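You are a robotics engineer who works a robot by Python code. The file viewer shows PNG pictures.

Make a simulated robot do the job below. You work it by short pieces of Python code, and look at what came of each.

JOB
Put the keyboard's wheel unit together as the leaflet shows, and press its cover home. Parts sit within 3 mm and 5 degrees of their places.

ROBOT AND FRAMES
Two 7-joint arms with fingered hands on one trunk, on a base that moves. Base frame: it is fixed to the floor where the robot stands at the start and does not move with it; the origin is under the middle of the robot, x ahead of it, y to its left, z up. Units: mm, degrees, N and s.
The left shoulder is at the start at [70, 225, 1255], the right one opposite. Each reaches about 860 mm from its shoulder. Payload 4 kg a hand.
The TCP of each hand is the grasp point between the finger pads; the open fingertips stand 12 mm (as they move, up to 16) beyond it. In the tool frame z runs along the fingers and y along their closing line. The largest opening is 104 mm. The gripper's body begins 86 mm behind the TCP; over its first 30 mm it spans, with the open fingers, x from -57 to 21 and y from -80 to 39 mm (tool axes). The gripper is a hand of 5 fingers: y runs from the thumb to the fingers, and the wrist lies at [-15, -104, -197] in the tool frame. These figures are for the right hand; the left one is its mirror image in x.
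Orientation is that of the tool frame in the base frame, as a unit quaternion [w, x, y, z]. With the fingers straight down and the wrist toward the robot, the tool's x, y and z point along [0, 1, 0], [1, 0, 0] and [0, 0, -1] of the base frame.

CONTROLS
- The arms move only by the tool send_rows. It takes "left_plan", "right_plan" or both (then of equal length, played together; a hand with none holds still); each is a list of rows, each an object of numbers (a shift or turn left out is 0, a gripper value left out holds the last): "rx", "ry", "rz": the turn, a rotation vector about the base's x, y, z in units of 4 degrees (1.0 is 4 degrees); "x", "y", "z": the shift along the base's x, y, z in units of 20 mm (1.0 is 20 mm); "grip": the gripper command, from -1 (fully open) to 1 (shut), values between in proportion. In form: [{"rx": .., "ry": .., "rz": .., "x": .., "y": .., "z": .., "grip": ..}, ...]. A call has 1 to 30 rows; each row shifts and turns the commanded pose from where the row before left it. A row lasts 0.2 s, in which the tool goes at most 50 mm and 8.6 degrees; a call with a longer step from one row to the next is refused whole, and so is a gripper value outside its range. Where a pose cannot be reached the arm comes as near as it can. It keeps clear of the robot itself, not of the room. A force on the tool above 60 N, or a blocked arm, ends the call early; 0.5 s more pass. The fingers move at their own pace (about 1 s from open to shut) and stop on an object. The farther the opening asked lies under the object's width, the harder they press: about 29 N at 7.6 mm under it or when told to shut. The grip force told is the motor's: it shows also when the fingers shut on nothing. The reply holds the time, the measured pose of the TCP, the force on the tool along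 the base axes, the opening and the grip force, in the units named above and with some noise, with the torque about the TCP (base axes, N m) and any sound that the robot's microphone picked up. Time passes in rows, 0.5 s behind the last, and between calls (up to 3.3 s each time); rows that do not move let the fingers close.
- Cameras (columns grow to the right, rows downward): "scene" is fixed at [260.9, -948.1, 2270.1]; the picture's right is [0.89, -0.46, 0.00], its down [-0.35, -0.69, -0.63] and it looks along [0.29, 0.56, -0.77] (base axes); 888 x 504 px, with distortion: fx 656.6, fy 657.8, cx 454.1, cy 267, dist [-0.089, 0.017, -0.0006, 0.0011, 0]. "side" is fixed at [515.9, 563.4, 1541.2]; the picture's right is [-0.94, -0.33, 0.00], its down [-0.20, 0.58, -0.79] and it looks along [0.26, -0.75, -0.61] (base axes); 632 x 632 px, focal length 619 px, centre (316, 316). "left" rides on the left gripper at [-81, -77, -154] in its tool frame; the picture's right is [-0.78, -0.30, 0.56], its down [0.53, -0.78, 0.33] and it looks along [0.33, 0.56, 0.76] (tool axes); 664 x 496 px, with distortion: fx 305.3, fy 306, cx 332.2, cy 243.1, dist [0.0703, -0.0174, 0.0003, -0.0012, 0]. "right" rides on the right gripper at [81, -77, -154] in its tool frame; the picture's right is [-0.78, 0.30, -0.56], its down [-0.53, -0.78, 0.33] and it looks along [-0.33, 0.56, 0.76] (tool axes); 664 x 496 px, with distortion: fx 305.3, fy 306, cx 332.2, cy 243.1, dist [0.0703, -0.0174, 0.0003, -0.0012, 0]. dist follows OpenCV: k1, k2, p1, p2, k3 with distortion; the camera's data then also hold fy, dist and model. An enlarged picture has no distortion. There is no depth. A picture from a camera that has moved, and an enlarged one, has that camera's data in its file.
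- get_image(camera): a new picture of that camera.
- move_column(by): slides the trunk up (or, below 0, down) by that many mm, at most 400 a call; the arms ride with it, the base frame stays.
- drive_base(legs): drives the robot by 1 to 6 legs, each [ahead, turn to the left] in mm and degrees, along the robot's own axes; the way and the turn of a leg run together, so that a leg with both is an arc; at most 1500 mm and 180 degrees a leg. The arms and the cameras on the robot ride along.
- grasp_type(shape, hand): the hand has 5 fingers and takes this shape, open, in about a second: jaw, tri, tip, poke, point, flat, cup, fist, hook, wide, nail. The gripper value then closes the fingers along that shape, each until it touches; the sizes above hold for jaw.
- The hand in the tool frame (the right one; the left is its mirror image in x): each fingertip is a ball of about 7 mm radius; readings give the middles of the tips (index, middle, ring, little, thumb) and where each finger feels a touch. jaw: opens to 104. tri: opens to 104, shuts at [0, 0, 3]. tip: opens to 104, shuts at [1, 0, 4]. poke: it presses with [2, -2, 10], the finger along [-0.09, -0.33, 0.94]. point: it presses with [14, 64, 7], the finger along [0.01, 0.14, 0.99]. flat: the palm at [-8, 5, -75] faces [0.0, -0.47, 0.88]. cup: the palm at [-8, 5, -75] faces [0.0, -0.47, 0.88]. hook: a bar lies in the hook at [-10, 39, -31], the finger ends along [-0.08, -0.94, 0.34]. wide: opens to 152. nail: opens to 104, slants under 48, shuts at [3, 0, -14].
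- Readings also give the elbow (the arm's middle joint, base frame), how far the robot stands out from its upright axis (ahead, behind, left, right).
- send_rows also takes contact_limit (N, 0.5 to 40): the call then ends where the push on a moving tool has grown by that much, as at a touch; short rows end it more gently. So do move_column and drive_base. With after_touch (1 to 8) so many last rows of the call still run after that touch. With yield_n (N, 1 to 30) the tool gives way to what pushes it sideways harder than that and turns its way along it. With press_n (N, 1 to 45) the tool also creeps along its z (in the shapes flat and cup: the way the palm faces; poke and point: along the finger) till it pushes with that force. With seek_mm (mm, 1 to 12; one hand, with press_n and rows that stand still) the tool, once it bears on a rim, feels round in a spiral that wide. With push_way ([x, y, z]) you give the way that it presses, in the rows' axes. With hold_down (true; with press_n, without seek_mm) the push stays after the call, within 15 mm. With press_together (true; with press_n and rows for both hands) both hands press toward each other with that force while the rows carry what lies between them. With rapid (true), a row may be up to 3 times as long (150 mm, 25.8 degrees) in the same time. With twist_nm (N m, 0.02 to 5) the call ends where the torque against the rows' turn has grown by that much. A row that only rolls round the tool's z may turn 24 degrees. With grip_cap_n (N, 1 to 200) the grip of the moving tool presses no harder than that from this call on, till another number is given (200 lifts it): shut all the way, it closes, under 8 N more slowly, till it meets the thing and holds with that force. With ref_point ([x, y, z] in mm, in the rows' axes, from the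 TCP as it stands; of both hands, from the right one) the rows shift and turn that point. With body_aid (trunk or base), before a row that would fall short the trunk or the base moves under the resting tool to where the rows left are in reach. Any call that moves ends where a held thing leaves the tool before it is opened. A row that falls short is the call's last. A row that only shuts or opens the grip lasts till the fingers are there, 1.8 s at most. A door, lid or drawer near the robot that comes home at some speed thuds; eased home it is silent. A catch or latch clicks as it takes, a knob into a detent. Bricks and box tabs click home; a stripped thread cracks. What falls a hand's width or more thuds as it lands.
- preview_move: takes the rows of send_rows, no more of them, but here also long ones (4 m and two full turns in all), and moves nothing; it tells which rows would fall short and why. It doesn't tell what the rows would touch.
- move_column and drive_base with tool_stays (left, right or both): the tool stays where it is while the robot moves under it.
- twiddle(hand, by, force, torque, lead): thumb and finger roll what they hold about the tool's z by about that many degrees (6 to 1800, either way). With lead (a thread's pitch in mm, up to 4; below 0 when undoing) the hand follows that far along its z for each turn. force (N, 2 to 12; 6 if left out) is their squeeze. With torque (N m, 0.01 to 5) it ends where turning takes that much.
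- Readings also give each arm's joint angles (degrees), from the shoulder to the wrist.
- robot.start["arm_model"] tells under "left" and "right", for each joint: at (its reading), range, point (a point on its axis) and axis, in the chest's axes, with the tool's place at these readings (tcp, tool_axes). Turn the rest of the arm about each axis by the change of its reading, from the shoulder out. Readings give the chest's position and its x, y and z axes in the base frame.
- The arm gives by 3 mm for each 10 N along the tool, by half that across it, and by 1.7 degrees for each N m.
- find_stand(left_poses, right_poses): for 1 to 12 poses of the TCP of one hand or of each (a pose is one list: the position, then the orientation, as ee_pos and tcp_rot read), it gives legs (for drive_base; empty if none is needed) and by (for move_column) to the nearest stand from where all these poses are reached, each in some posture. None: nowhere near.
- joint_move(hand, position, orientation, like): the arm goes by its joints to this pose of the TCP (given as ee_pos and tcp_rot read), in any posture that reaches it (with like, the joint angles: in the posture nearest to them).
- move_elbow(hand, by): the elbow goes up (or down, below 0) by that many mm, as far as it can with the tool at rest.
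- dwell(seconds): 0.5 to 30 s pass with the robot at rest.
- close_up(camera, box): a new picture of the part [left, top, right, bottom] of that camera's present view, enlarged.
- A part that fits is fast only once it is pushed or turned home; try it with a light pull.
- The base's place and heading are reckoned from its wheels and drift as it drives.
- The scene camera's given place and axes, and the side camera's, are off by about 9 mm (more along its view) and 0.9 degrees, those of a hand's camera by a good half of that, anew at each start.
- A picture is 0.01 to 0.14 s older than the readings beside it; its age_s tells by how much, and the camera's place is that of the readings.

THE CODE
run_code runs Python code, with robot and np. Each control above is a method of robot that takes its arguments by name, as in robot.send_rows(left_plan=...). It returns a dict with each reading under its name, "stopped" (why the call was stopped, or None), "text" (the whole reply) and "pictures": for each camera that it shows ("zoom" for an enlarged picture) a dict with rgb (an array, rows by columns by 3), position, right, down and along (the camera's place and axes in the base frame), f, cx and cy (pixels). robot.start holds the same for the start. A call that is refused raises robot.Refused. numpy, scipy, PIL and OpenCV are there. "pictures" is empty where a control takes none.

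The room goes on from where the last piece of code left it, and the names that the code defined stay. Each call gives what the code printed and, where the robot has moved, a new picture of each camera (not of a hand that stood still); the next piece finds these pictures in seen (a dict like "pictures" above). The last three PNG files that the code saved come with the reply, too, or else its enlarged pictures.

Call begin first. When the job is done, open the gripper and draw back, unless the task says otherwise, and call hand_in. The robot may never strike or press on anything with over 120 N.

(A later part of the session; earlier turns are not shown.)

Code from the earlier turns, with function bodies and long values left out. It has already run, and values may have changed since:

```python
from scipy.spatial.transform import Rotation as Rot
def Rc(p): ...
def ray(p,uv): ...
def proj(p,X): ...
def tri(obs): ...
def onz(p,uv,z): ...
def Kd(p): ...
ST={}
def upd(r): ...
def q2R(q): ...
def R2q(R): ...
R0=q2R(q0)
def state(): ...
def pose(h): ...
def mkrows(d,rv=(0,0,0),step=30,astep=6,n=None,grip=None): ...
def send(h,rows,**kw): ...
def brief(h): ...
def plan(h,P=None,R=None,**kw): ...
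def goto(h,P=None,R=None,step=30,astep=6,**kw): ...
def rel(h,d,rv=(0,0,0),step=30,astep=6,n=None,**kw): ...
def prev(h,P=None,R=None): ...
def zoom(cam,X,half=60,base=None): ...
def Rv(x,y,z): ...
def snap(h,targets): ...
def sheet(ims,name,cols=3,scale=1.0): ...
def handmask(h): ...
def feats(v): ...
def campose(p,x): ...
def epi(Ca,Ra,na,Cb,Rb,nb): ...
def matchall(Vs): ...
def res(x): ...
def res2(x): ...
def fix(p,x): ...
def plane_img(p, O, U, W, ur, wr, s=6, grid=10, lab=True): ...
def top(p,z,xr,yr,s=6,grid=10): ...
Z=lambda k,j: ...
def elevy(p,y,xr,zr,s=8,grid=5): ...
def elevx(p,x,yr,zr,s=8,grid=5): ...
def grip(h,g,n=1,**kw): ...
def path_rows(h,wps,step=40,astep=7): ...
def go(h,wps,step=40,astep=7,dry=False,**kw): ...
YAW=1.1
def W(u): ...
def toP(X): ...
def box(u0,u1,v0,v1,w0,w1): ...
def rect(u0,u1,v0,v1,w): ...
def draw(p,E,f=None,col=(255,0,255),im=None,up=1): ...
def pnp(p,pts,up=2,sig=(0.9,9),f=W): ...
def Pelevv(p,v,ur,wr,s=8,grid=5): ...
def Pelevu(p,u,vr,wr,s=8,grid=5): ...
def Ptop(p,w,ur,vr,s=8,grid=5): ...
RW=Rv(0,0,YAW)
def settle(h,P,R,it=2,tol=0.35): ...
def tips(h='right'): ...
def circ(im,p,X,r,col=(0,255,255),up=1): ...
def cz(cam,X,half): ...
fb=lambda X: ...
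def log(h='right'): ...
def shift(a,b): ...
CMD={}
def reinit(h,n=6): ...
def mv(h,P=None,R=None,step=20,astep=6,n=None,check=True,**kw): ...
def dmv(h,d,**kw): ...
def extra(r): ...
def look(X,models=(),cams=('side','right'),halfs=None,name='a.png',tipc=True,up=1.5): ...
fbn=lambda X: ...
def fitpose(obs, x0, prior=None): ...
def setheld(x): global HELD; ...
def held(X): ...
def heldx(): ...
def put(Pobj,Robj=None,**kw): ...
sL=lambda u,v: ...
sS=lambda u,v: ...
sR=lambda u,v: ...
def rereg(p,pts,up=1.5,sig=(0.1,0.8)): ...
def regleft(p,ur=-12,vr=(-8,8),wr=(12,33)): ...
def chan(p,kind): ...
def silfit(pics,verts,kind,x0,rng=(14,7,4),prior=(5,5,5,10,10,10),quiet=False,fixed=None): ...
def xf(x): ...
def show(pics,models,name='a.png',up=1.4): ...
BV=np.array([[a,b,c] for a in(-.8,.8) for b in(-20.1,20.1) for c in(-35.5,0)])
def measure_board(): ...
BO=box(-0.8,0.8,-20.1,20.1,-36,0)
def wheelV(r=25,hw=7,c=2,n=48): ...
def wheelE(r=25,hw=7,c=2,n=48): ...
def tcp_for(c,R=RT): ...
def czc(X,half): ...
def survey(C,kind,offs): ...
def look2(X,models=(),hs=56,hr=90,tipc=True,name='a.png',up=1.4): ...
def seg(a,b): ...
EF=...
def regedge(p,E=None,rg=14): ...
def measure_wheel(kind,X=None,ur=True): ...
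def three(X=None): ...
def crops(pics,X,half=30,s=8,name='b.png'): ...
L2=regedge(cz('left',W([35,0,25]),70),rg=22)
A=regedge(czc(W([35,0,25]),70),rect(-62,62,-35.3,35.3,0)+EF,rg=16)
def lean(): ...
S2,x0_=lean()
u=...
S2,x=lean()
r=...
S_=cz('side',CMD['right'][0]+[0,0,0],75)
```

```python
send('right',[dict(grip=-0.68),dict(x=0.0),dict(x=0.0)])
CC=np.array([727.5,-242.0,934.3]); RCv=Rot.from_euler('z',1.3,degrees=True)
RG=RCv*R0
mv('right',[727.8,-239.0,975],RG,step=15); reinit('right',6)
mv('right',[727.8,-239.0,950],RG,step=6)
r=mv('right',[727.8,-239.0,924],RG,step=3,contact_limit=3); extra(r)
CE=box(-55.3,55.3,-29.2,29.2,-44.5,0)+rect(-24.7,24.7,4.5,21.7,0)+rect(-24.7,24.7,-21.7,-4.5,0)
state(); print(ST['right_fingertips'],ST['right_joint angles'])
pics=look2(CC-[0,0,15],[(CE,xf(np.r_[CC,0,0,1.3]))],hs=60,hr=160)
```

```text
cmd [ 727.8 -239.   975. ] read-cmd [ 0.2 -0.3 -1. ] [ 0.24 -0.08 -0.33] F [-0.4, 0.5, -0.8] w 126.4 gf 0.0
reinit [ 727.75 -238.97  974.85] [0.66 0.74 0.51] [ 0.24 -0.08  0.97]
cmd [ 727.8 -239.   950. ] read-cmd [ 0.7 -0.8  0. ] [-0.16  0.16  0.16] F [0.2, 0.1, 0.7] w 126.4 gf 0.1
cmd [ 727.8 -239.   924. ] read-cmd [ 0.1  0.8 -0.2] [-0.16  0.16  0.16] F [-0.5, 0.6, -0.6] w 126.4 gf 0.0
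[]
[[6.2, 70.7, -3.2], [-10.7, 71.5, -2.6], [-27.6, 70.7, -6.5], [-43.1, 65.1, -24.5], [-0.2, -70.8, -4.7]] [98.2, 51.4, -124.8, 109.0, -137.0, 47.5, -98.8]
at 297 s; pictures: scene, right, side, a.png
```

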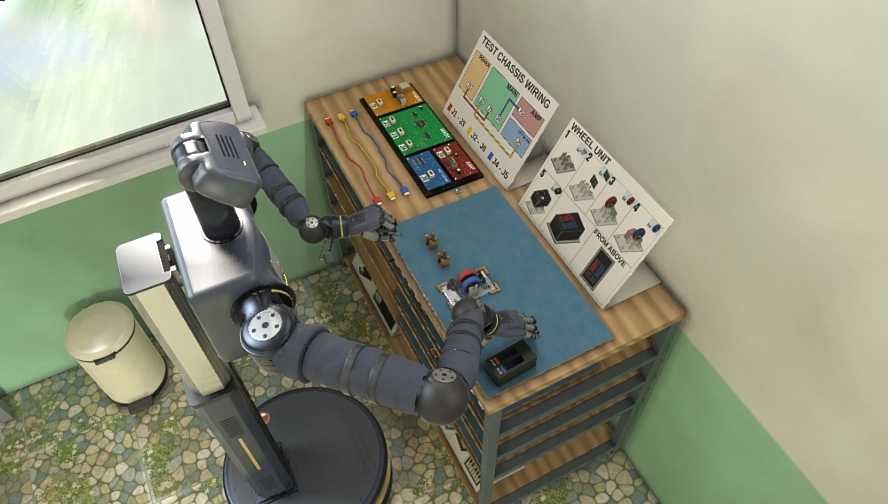

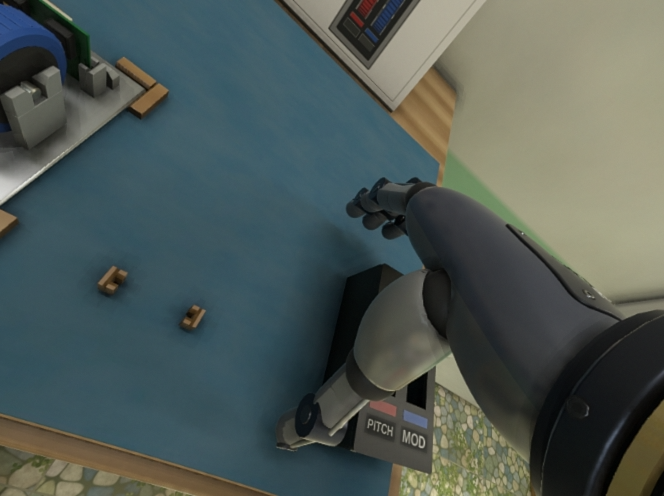

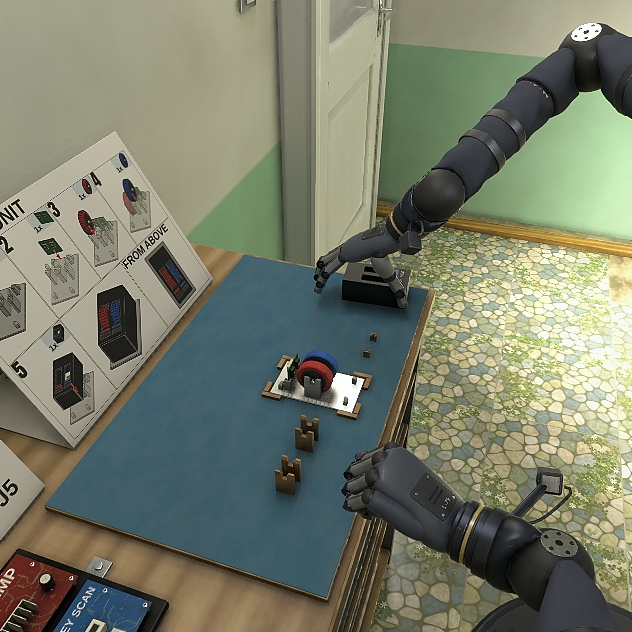

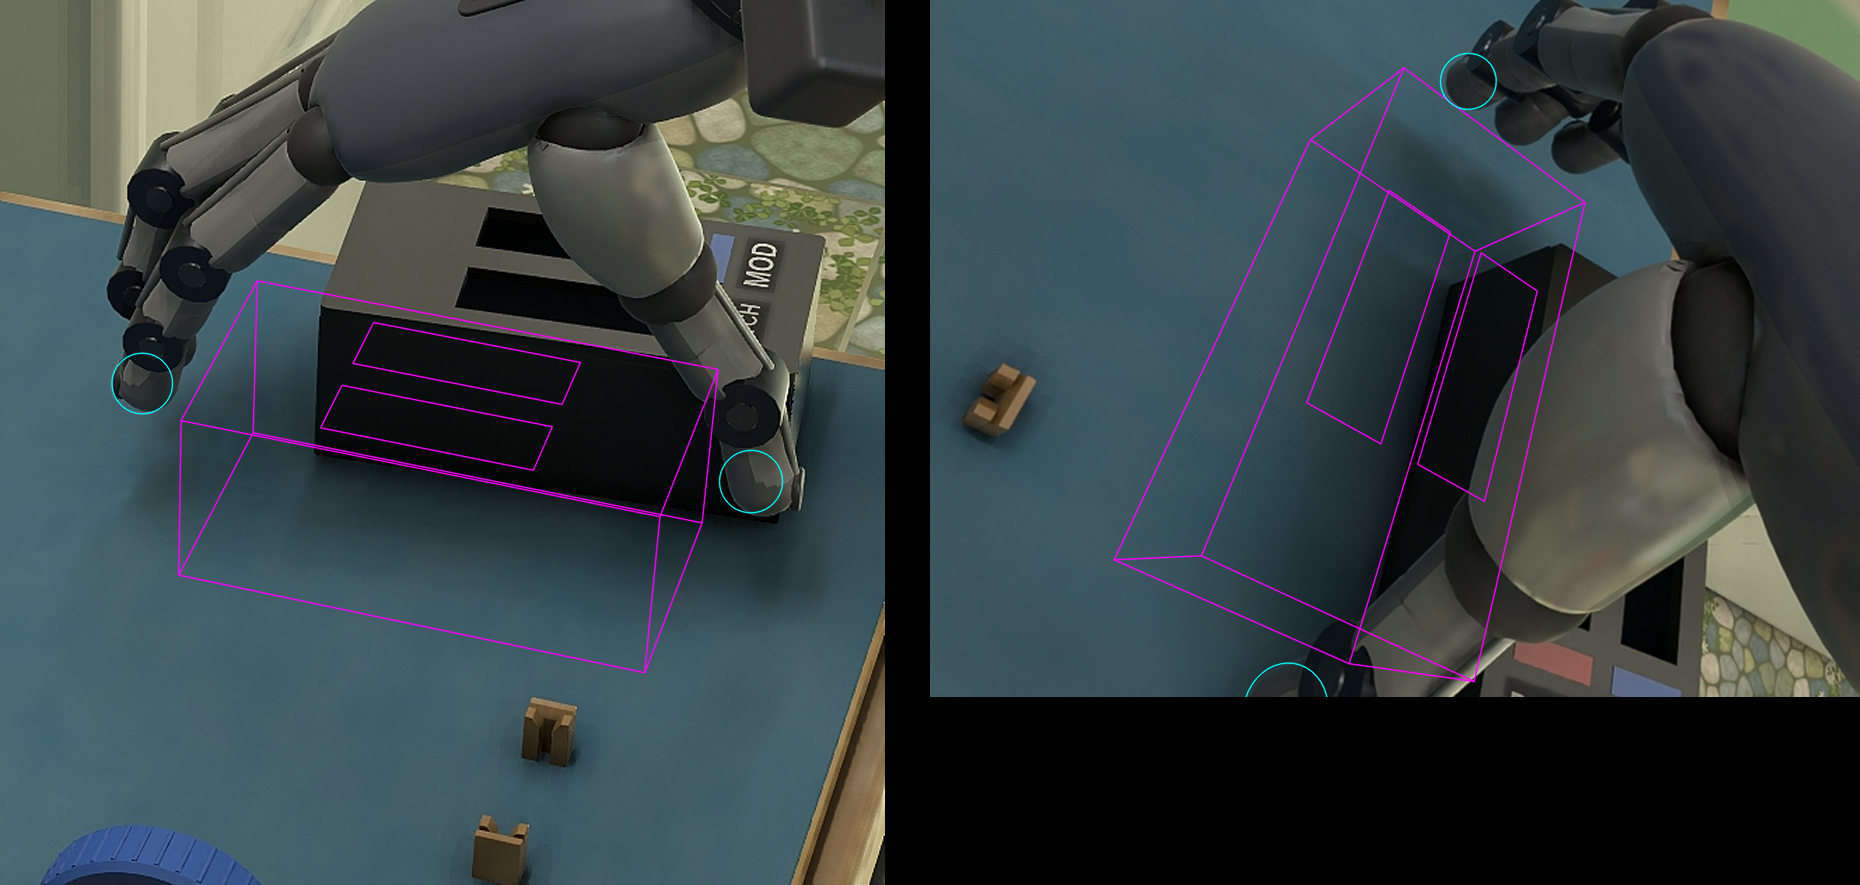

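```python
print([l for l in r['text'].split('\n') if not l.startswith(('left_','right_','chest','robot','trunk','stands'))])
r=dmv('right',[0,0,25],step=4,contact_limit=3); extra(r)
dmv('right',[0,0,70],step=15)
S_=cz('side',[710,-290,920],60)
CV=[]
for P in ([760,-300,1020],[740,-380,1020],[680,-380,1020],[660,-310,1020]):
    mv('right',P,RW); state(); CV.append(czc([710,-305,930],130))
S3=cz('side',[710,-290,920],60); S2=cz('side',W([0,0,25]),60)
sheet([top(c,934.3,(640,780),(-345,-265),5.5,10) for c in CV],'a.png',4)
show([S_,S3,S2],[(EF,W)],'b.png',up=1.0)
```

```text
['time_s: 296.6', "right joints allow a turn about the tool's z of: [310.0, -30.0]"]
cmd [ 727.8 -239.   949. ] read-cmd [ 0.2 -0.6  0. ] [-0.16  0.16  0.16] F [0.2, 0.2, -1.5] w 126.4 gf 0.0
[]
cmd [ 727.8 -239.  1019. ] read-cmd [ 0.1 -1.   1.3] [-0.16  0.16  0.16] F [-0.6, 0.2, 0.1] w 126.4 gf 0.0
cmd [ 760. -300. 1020.] read-cmd [-1.2 -0.4 -1.7] [-0.16  0.16  0.36] F [-0.1, 0.2, 0.5] w 126.4 gf 0.1
cmd [ 740. -380. 1020.] read-cmd [ 0.2  0.1 -0.9] [-0.16  0.16  0.36] F [0.5, -0.4, -0.6] w 126.4 gf 0.0
cmd [ 680. -380. 1020.] read-cmd [ 0.5 -0.3  0.1] [-0.32 -0.    0.36] F [-0.3, -0.4, -0.2] w 126.4 gf 0.2
cmd [ 660. -310. 1020.] read-cmd [-0.5  1.3  0.2] [-0.33  0.16  0.36] F [0.4, 0.1, 0.2] w 126.4 gf 0.2
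at 307 s; pictures: scene, right, side, a.png, b.png
```

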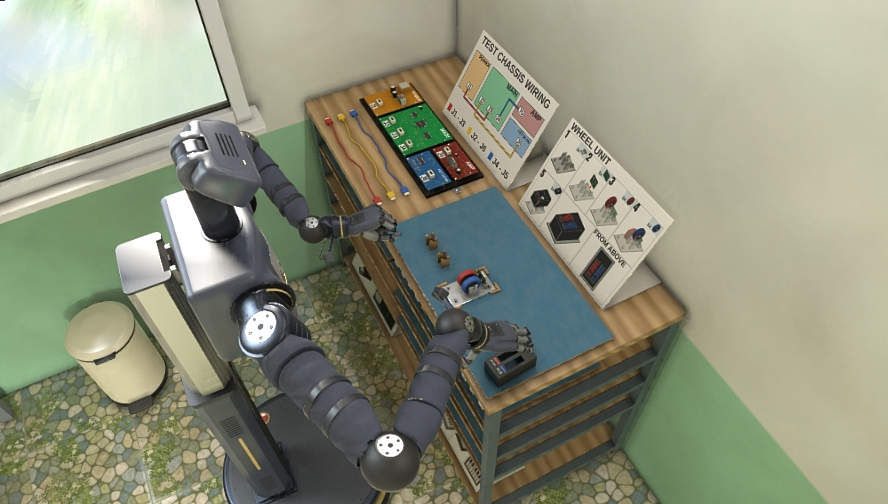

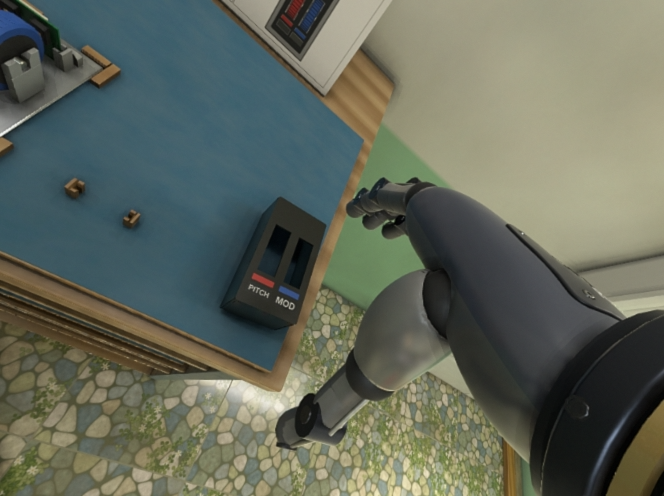

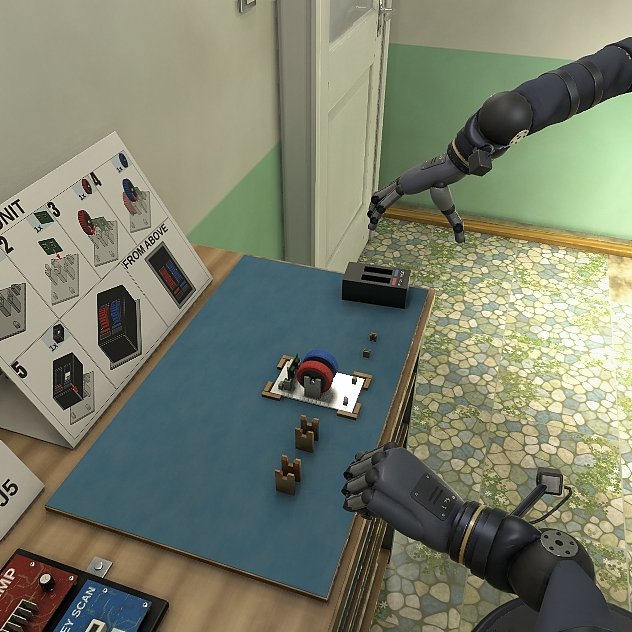

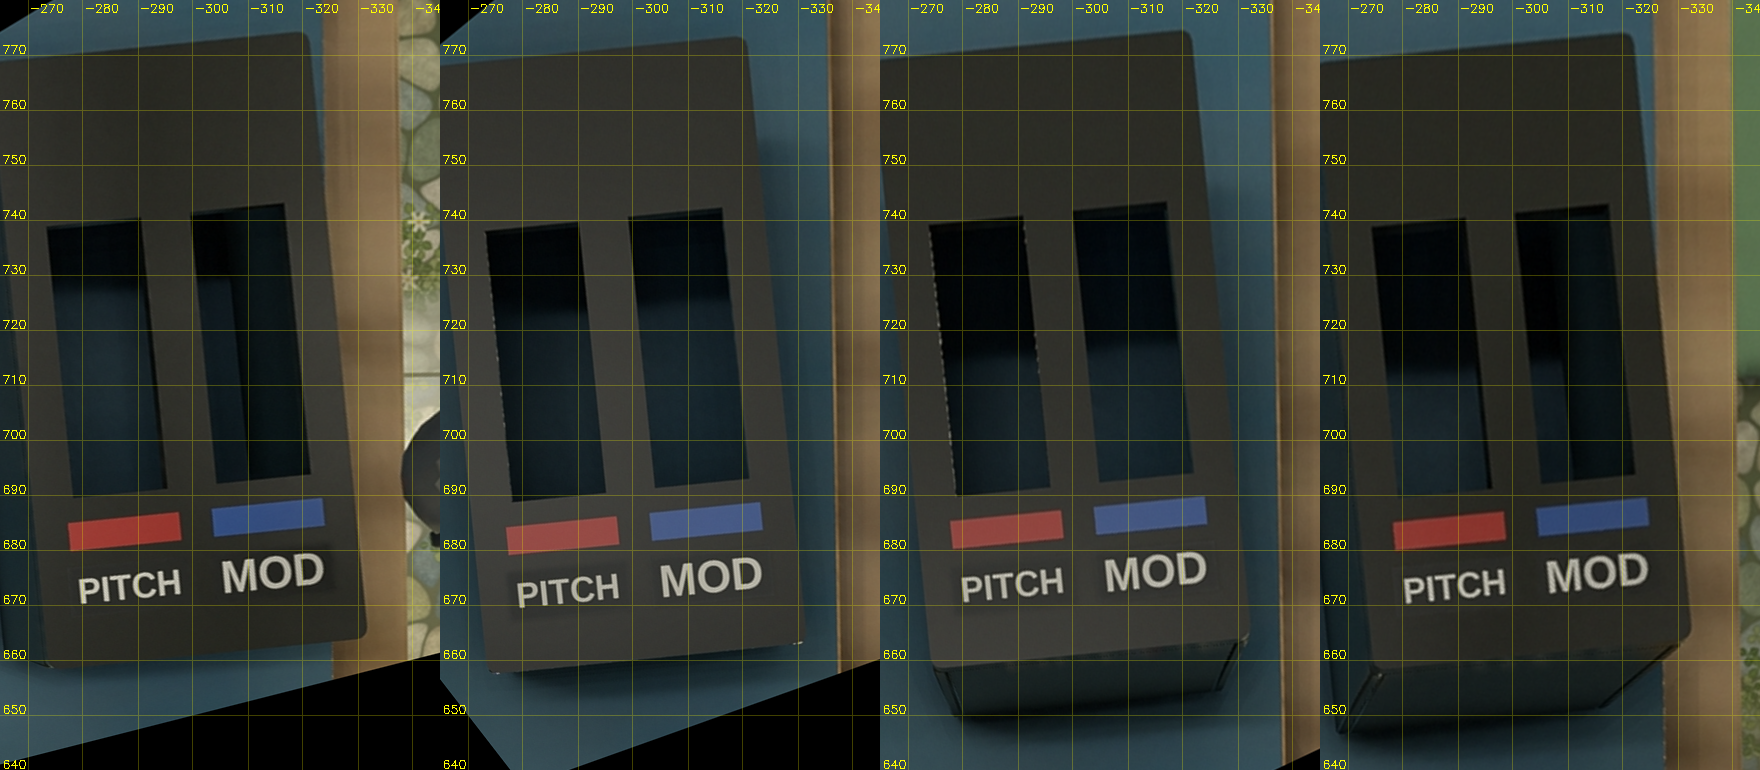

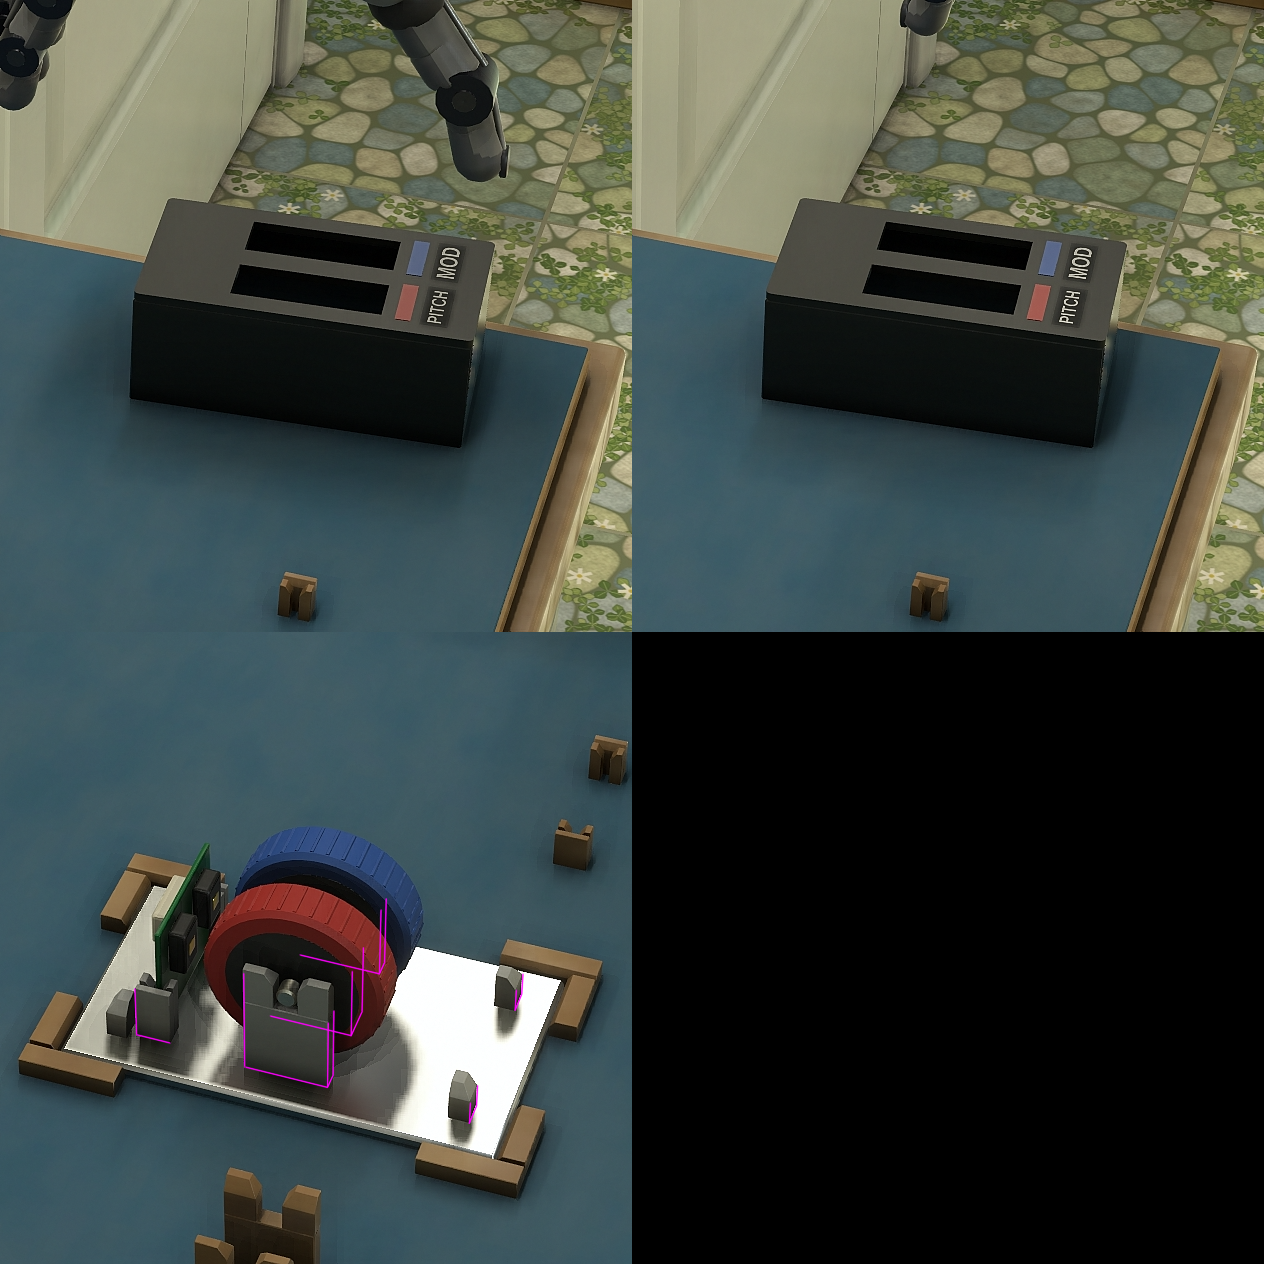

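```python
CC=np.array([716.3,-297.4,934.3]); RCv=Rot.from_euler('z',5.6,degrees=True); RG=RCv*R0
PGc=CC+RCv.apply([0.3,3.0,0]); PGc[2]=924
mv('right',PGc+[0,0,70],RG,step=20)
mv('right',PGc+[0,0,28],RG,step=8)
state(); print(ST['right_joint angles'])
pics=look2(CC-[0,0,5],[(CE,xf(np.r_[CC,0,0,5.6]))],hs=60,hr=170)
```

```text
cmd [ 716.31 -294.39  994.  ] read-cmd [-0.11 -1.41 -1.1 ] [-0.08 -0.08  0.24] F [0.2, -0.3, 0.6] w 126.4 gf 0.1
cmd [ 716.31 -294.39  952.  ] read-cmd [-0.31  0.29 -0.5 ] [-0.08 -0.08  0.24] F [0.9, -0.7, -0.2] w 126.4 gf 0.1
[99.4, 63.5, -121.2, 110.5, -129.2, 43.2, -118.4]
at 311 s; pictures: scene, right, side, a.png
```

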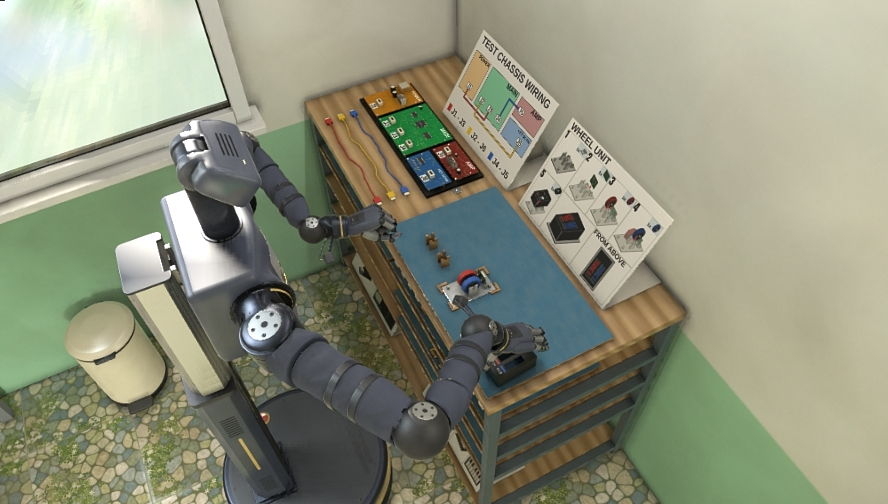

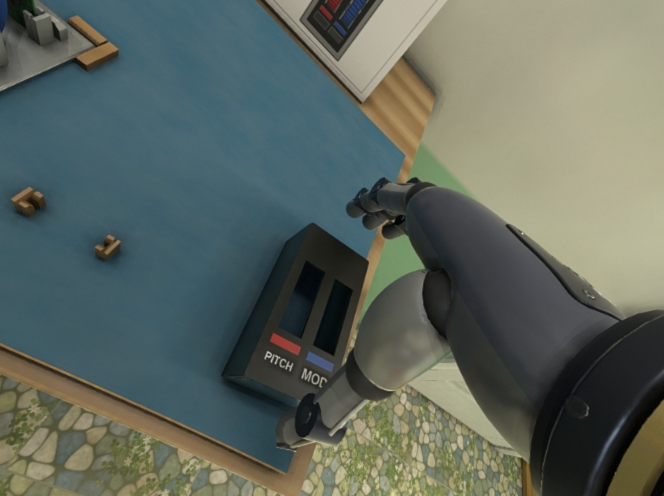

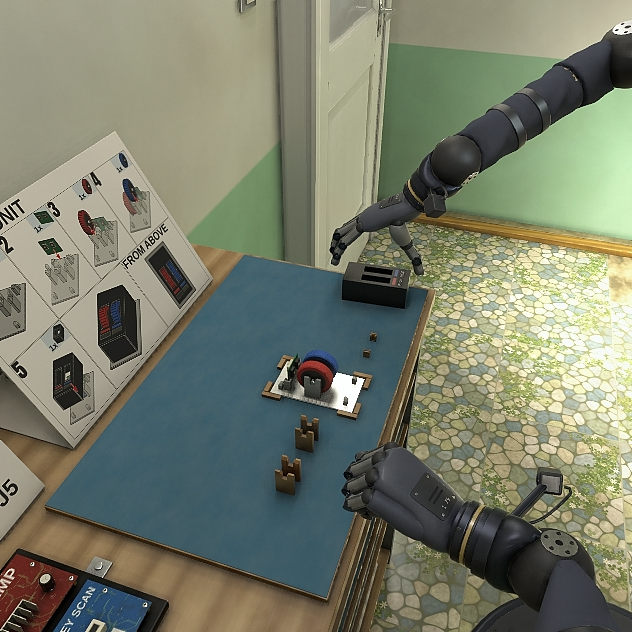

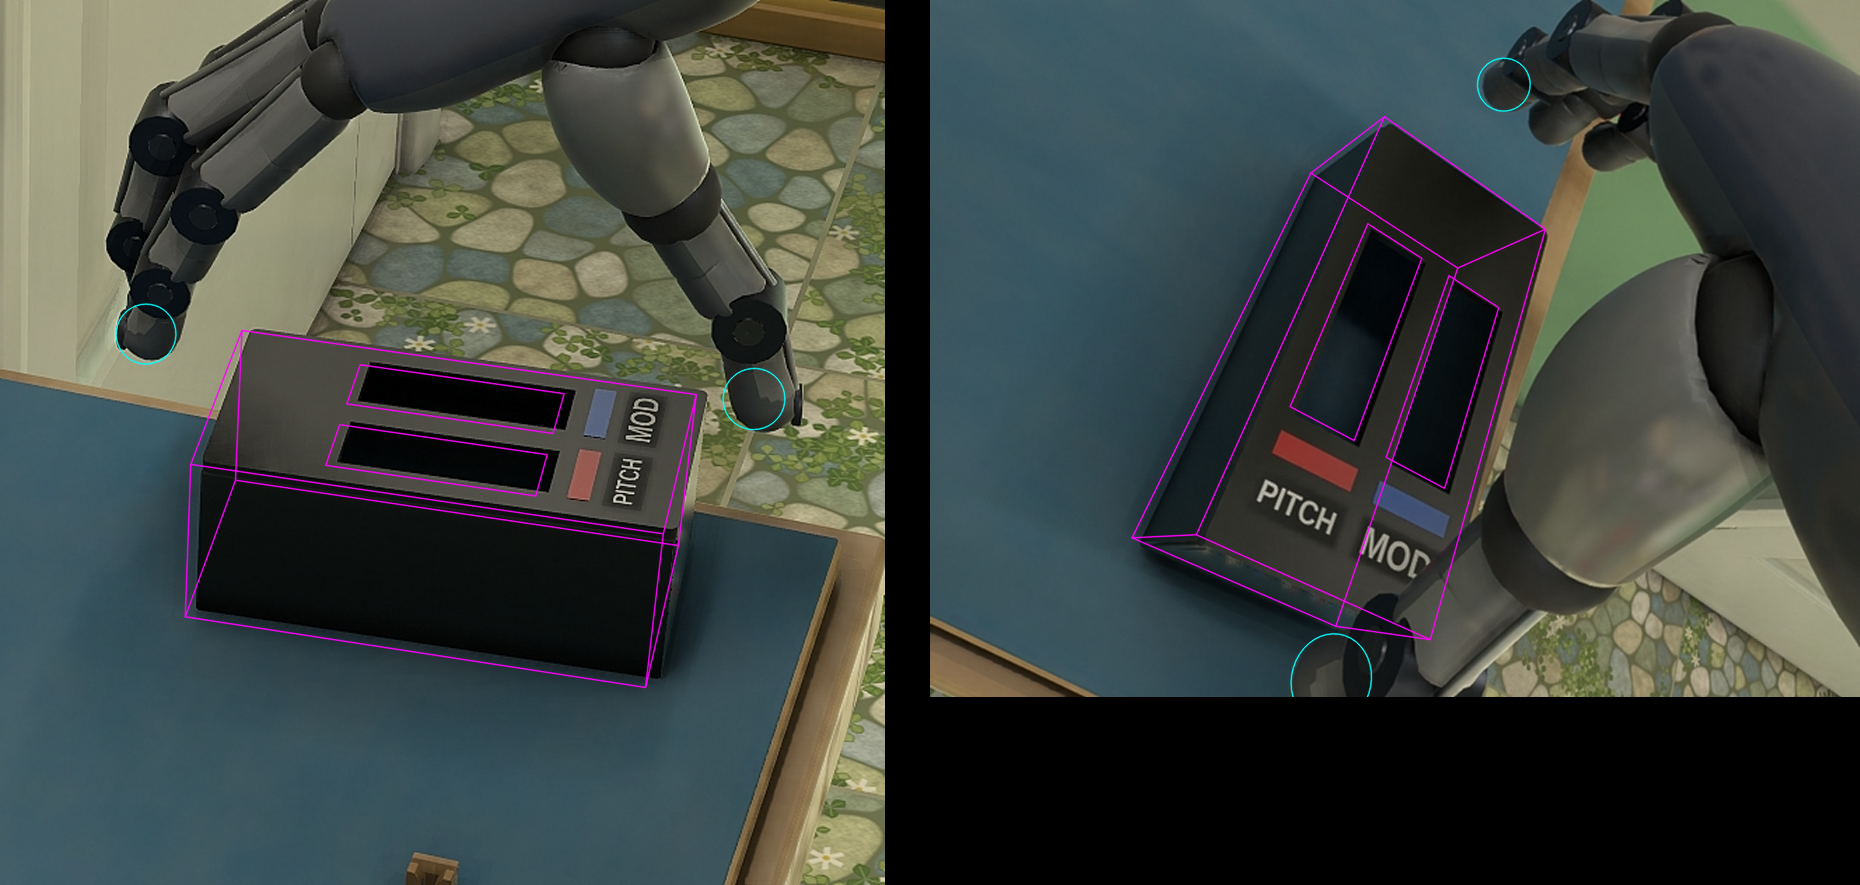

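```python
CC=CC+[-1.4,-0.5,-0.5]; PGc=PGc+[-1.4,-0.5,-0.5]
mv('right',PGc+[0,0,22],RG,step=3)
r=mv('right',PGc,RG,step=3,contact_limit=3); extra(r)
state()
pics=look2(CC-[0,0,15],[(CE,xf(np.r_[CC,0,0,5.6]))],hs=60,hr=170)
```

```text
cmd [ 714.91 -294.89  945.5 ] read-cmd [ 0.09 -0.31 -0.8 ] [-0.08  0.08  0.24] F [-0.3, 0.7, -0.8] w 126.4 gf 0.0
cmd [ 714.91 -294.89  923.5 ] read-cmd [ 1.09 -1.51 -0.4 ] [-0.08  0.08  0.24] F [0.7, 0.3, -0.2] w 126.4 gf 0.1
[]
at 314 s; pictures: scene, right, side, a.png
```

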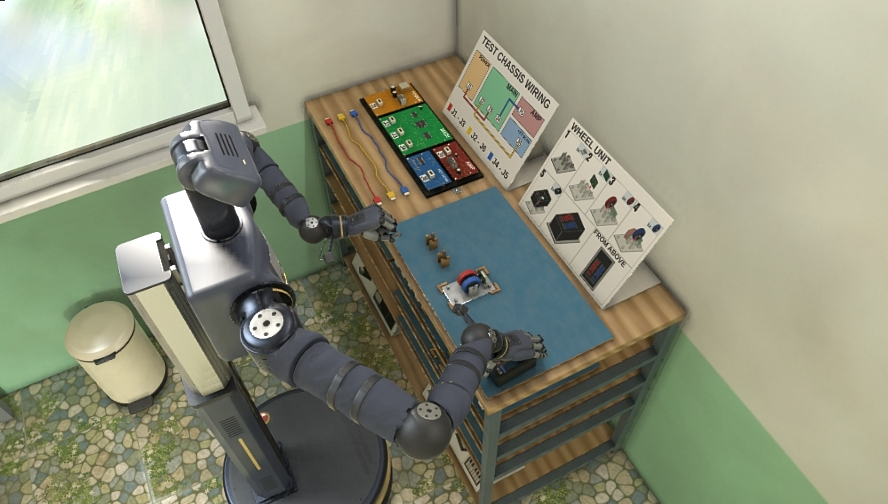

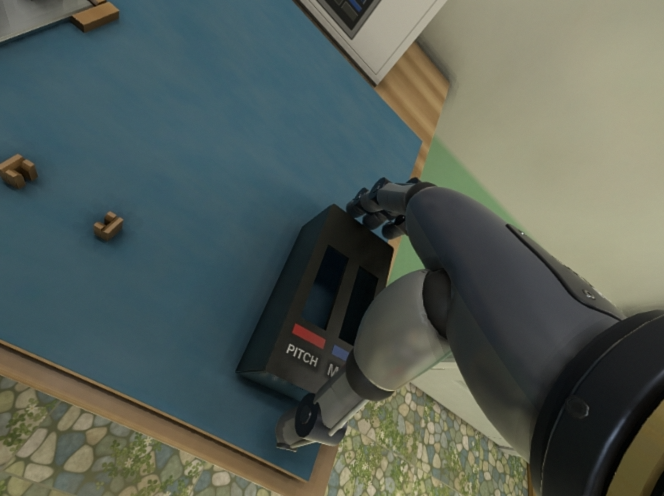

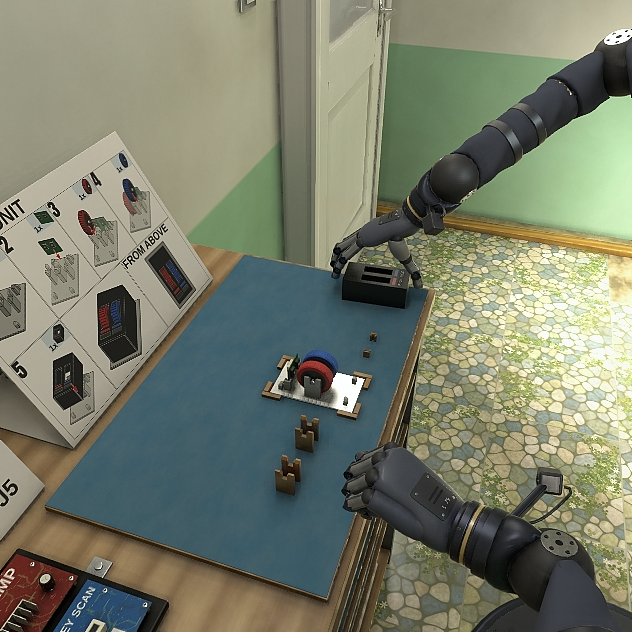

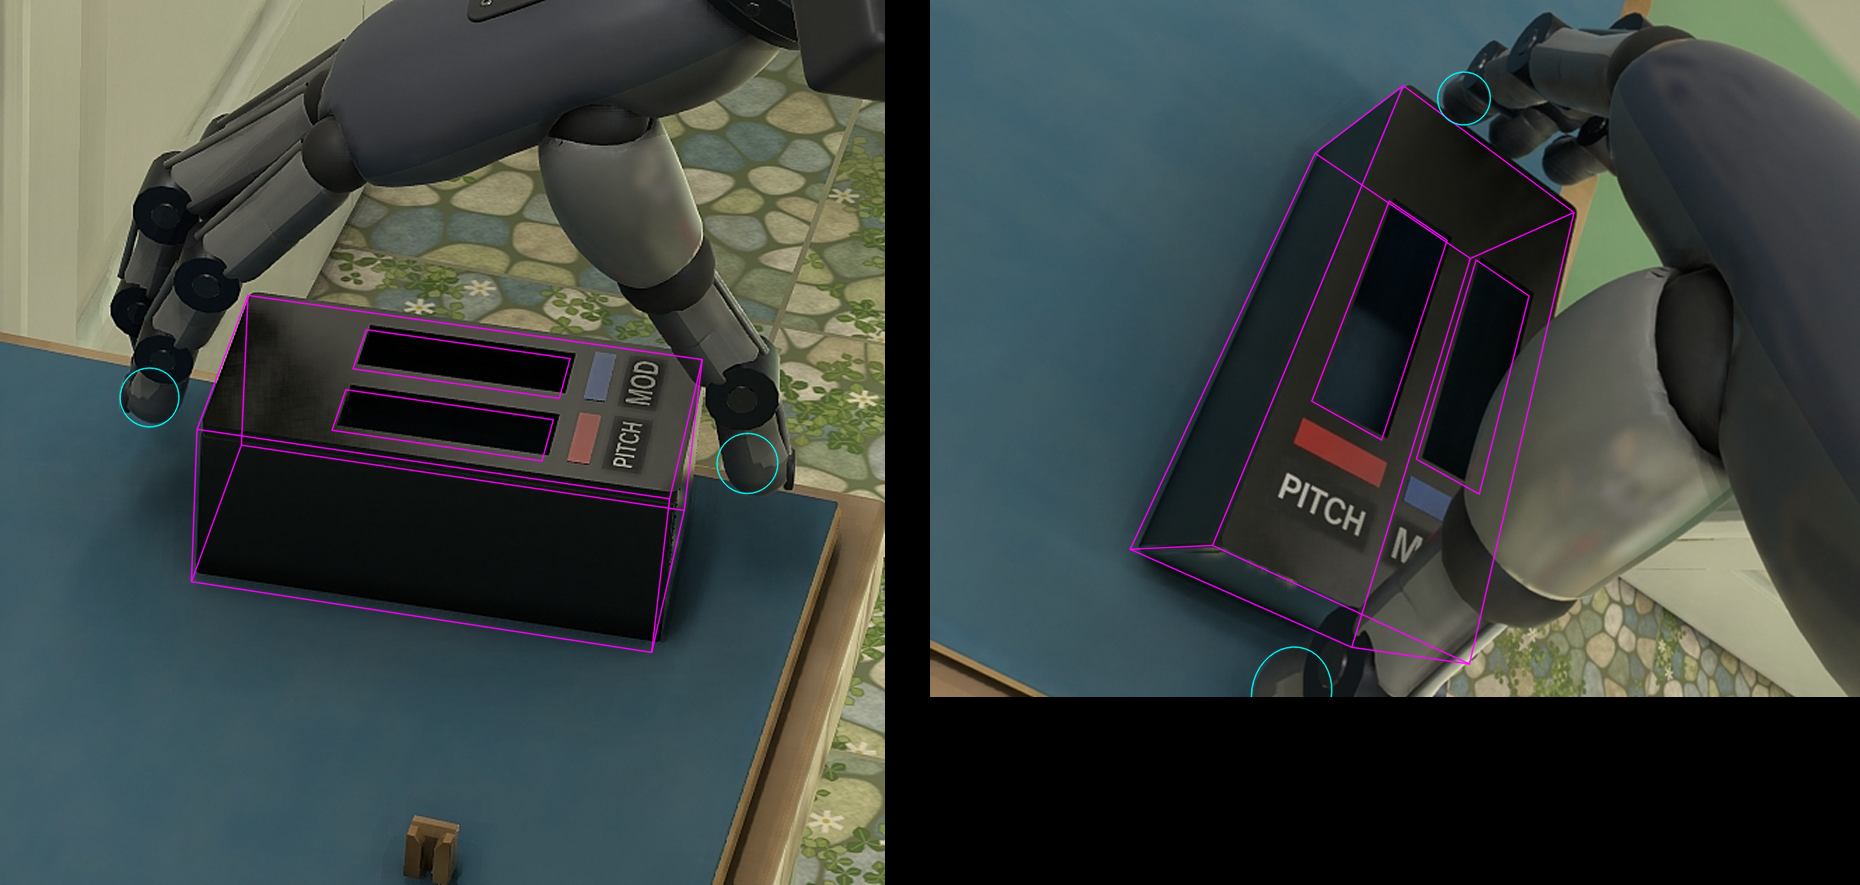

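```python
print(CMD['right'][0], CMD['right'][1].as_rotvec(degrees=True))
print(CC)
```

```text
[ 714.91 -294.89  923.5 ] [120.91 133.34   0.  ]
[ 714.9 -297.9  933.8]
at 314 s; pictures: none, as the robot has not moved
```

```python
r=send('right',[{'grip':-0.58},{'grip':-0.58},{'grip':-0.5},{'grip':-0.5},{'grip':-0.5}],grip_cap_n=10)
print(r['text'])
```

```text
time_s: 316.3
left_ee_pos: [624.8, 149.6, 960.1]
left_tcp_rot: [0.321, 0.723, 0.56, 0.247]
left_force: [-0.8, -1.3, -0.1]
left_mean force: [0.13, 0.02, 0.03]
left_wrist_torque: [-0.02, -0.01, 0.0]
left_width: 96.1
left_grip_force: 0.1
left_shape: fist
left_fingertips: [[-5.9, -5.1, -57.7], [10.2, -7.2, -57.1], [24.9, -10.5, -63.2], [37.5, -9.5, -67.1], [-20.0, 18.2, -18.3]]
left_joint angles: [28.3, 61.3, -80.7, 132.1, -54.1, -59.7, 102.2]
left_elbow: [327.2, 502.1, 1103.3]
right_ee_pos: [715.5, -296.1, 923.6]
right_tcp_rot: [0.0, 0.669, 0.743, -0.001]
right_force: [-0.6, -1.1, 2.5]
right_mean force: [-0.1, -0.25, 0.45]
right_wrist_torque: [0.0, 0.0, 0.0]
right_width: 113.2
right_grip_force: 5.7
right_shape: wide
right_fingertips: [[5.7, 64.0, 0.0], [-10.6, 63.6, 0.4], [-27.4, 61.6, -1.3], [-42.4, 58.2, -19.5], [-0.1, -59.1, 0.8]]
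right_touch: [[7.1, 56.8, -10.9], [-10.4, 56.6, 1.7], [-27.4, 57.6, -3.5], -, [0.6, -52.4, -8.0]]
right_joint angles: [95.1, 62.5, -121.2, 108.7, -133.9, 40.9, -115.3]
right_elbow: [410.7, -512.0, 1259.5]
right joints allow a turn about the tool's z of: [320.0, -20.0]
trunk travel left (down, up): [-746.0, 194.0]
robot x, y, heading: [170.3, 0.4, -0.1]
stands out: [624.0, 270.0, 571.0, 586.0]
chest position: [170.3, -0.7, 1253.6]
chest axes: [[1.0, -0.0004, 0.0005], [0.0004, 1.0, 0.0], [-0.0005, 0.0, 1.0]]
at 316 s; pictures: scene, right, side
```

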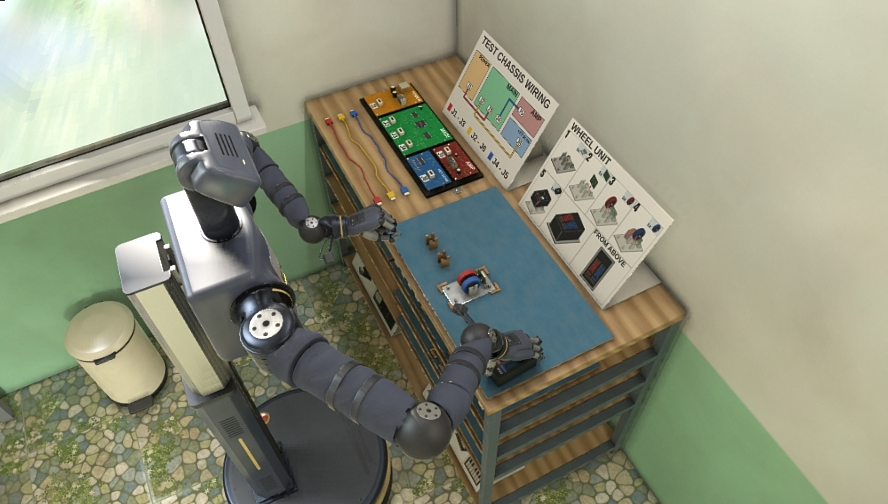

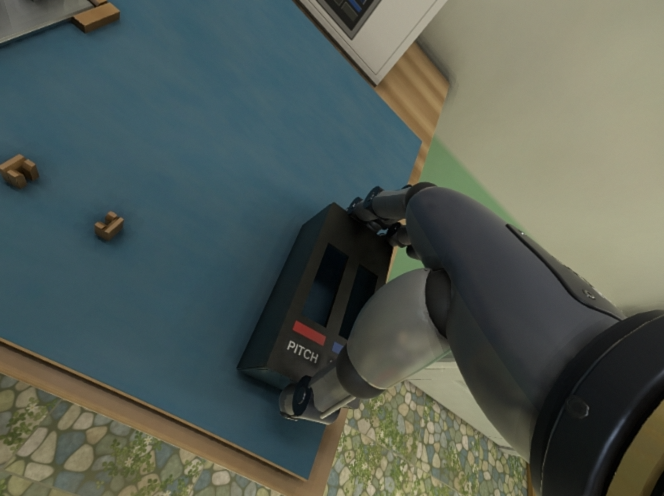

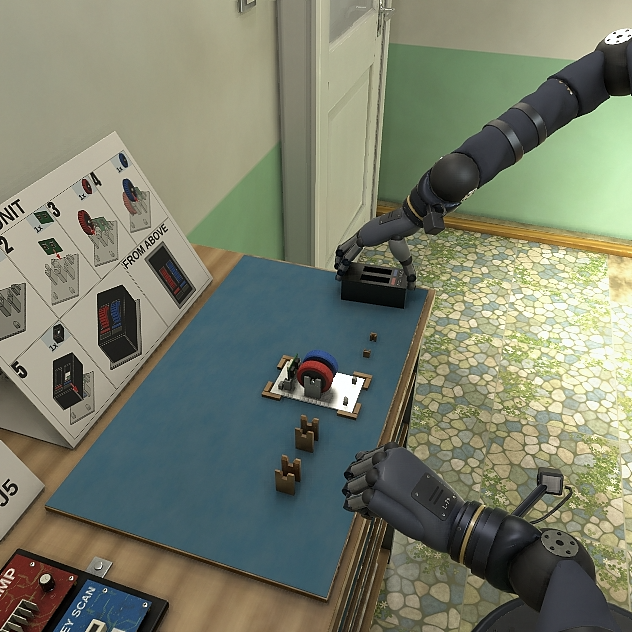

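```python
r=send('right',[{'grip':-0.38},{'grip':-0.38},{'grip':-0.38},{'grip':-0.38}],grip_cap_n=12)
for k in ['right_ee_pos','right_force','right_width','right_grip_force','right_fingertips','right_touch']: print(k,r.get(k))
xc=np.r_[CC,0,0,5.6]
pics=look2(CC-[0,0,15],[(CE,xf(xc))],hs=70,hr=110)
```

```text
right_ee_pos [715.4, -296.7, 923.1]
right_force [0.1, -0.9, 2.4]
right_width 113.2
right_grip_force 12.0
right_fingertips [[5.7, 62.5, 0.0], [-10.7, 62.9, 1.2], [-26.7, 60.5, -0.9], [-43.6, 57.7, -18.5], [-0.1, -60.1, 1.5]]
right_touch [[6.4, 56.0, -11.2], [-9.8, 56.4, 1.3], [-28.6, 56.3, -3.8], None, [0.5, -53.6, -9.1]]
at 317 s; pictures: scene, side, a.png
```

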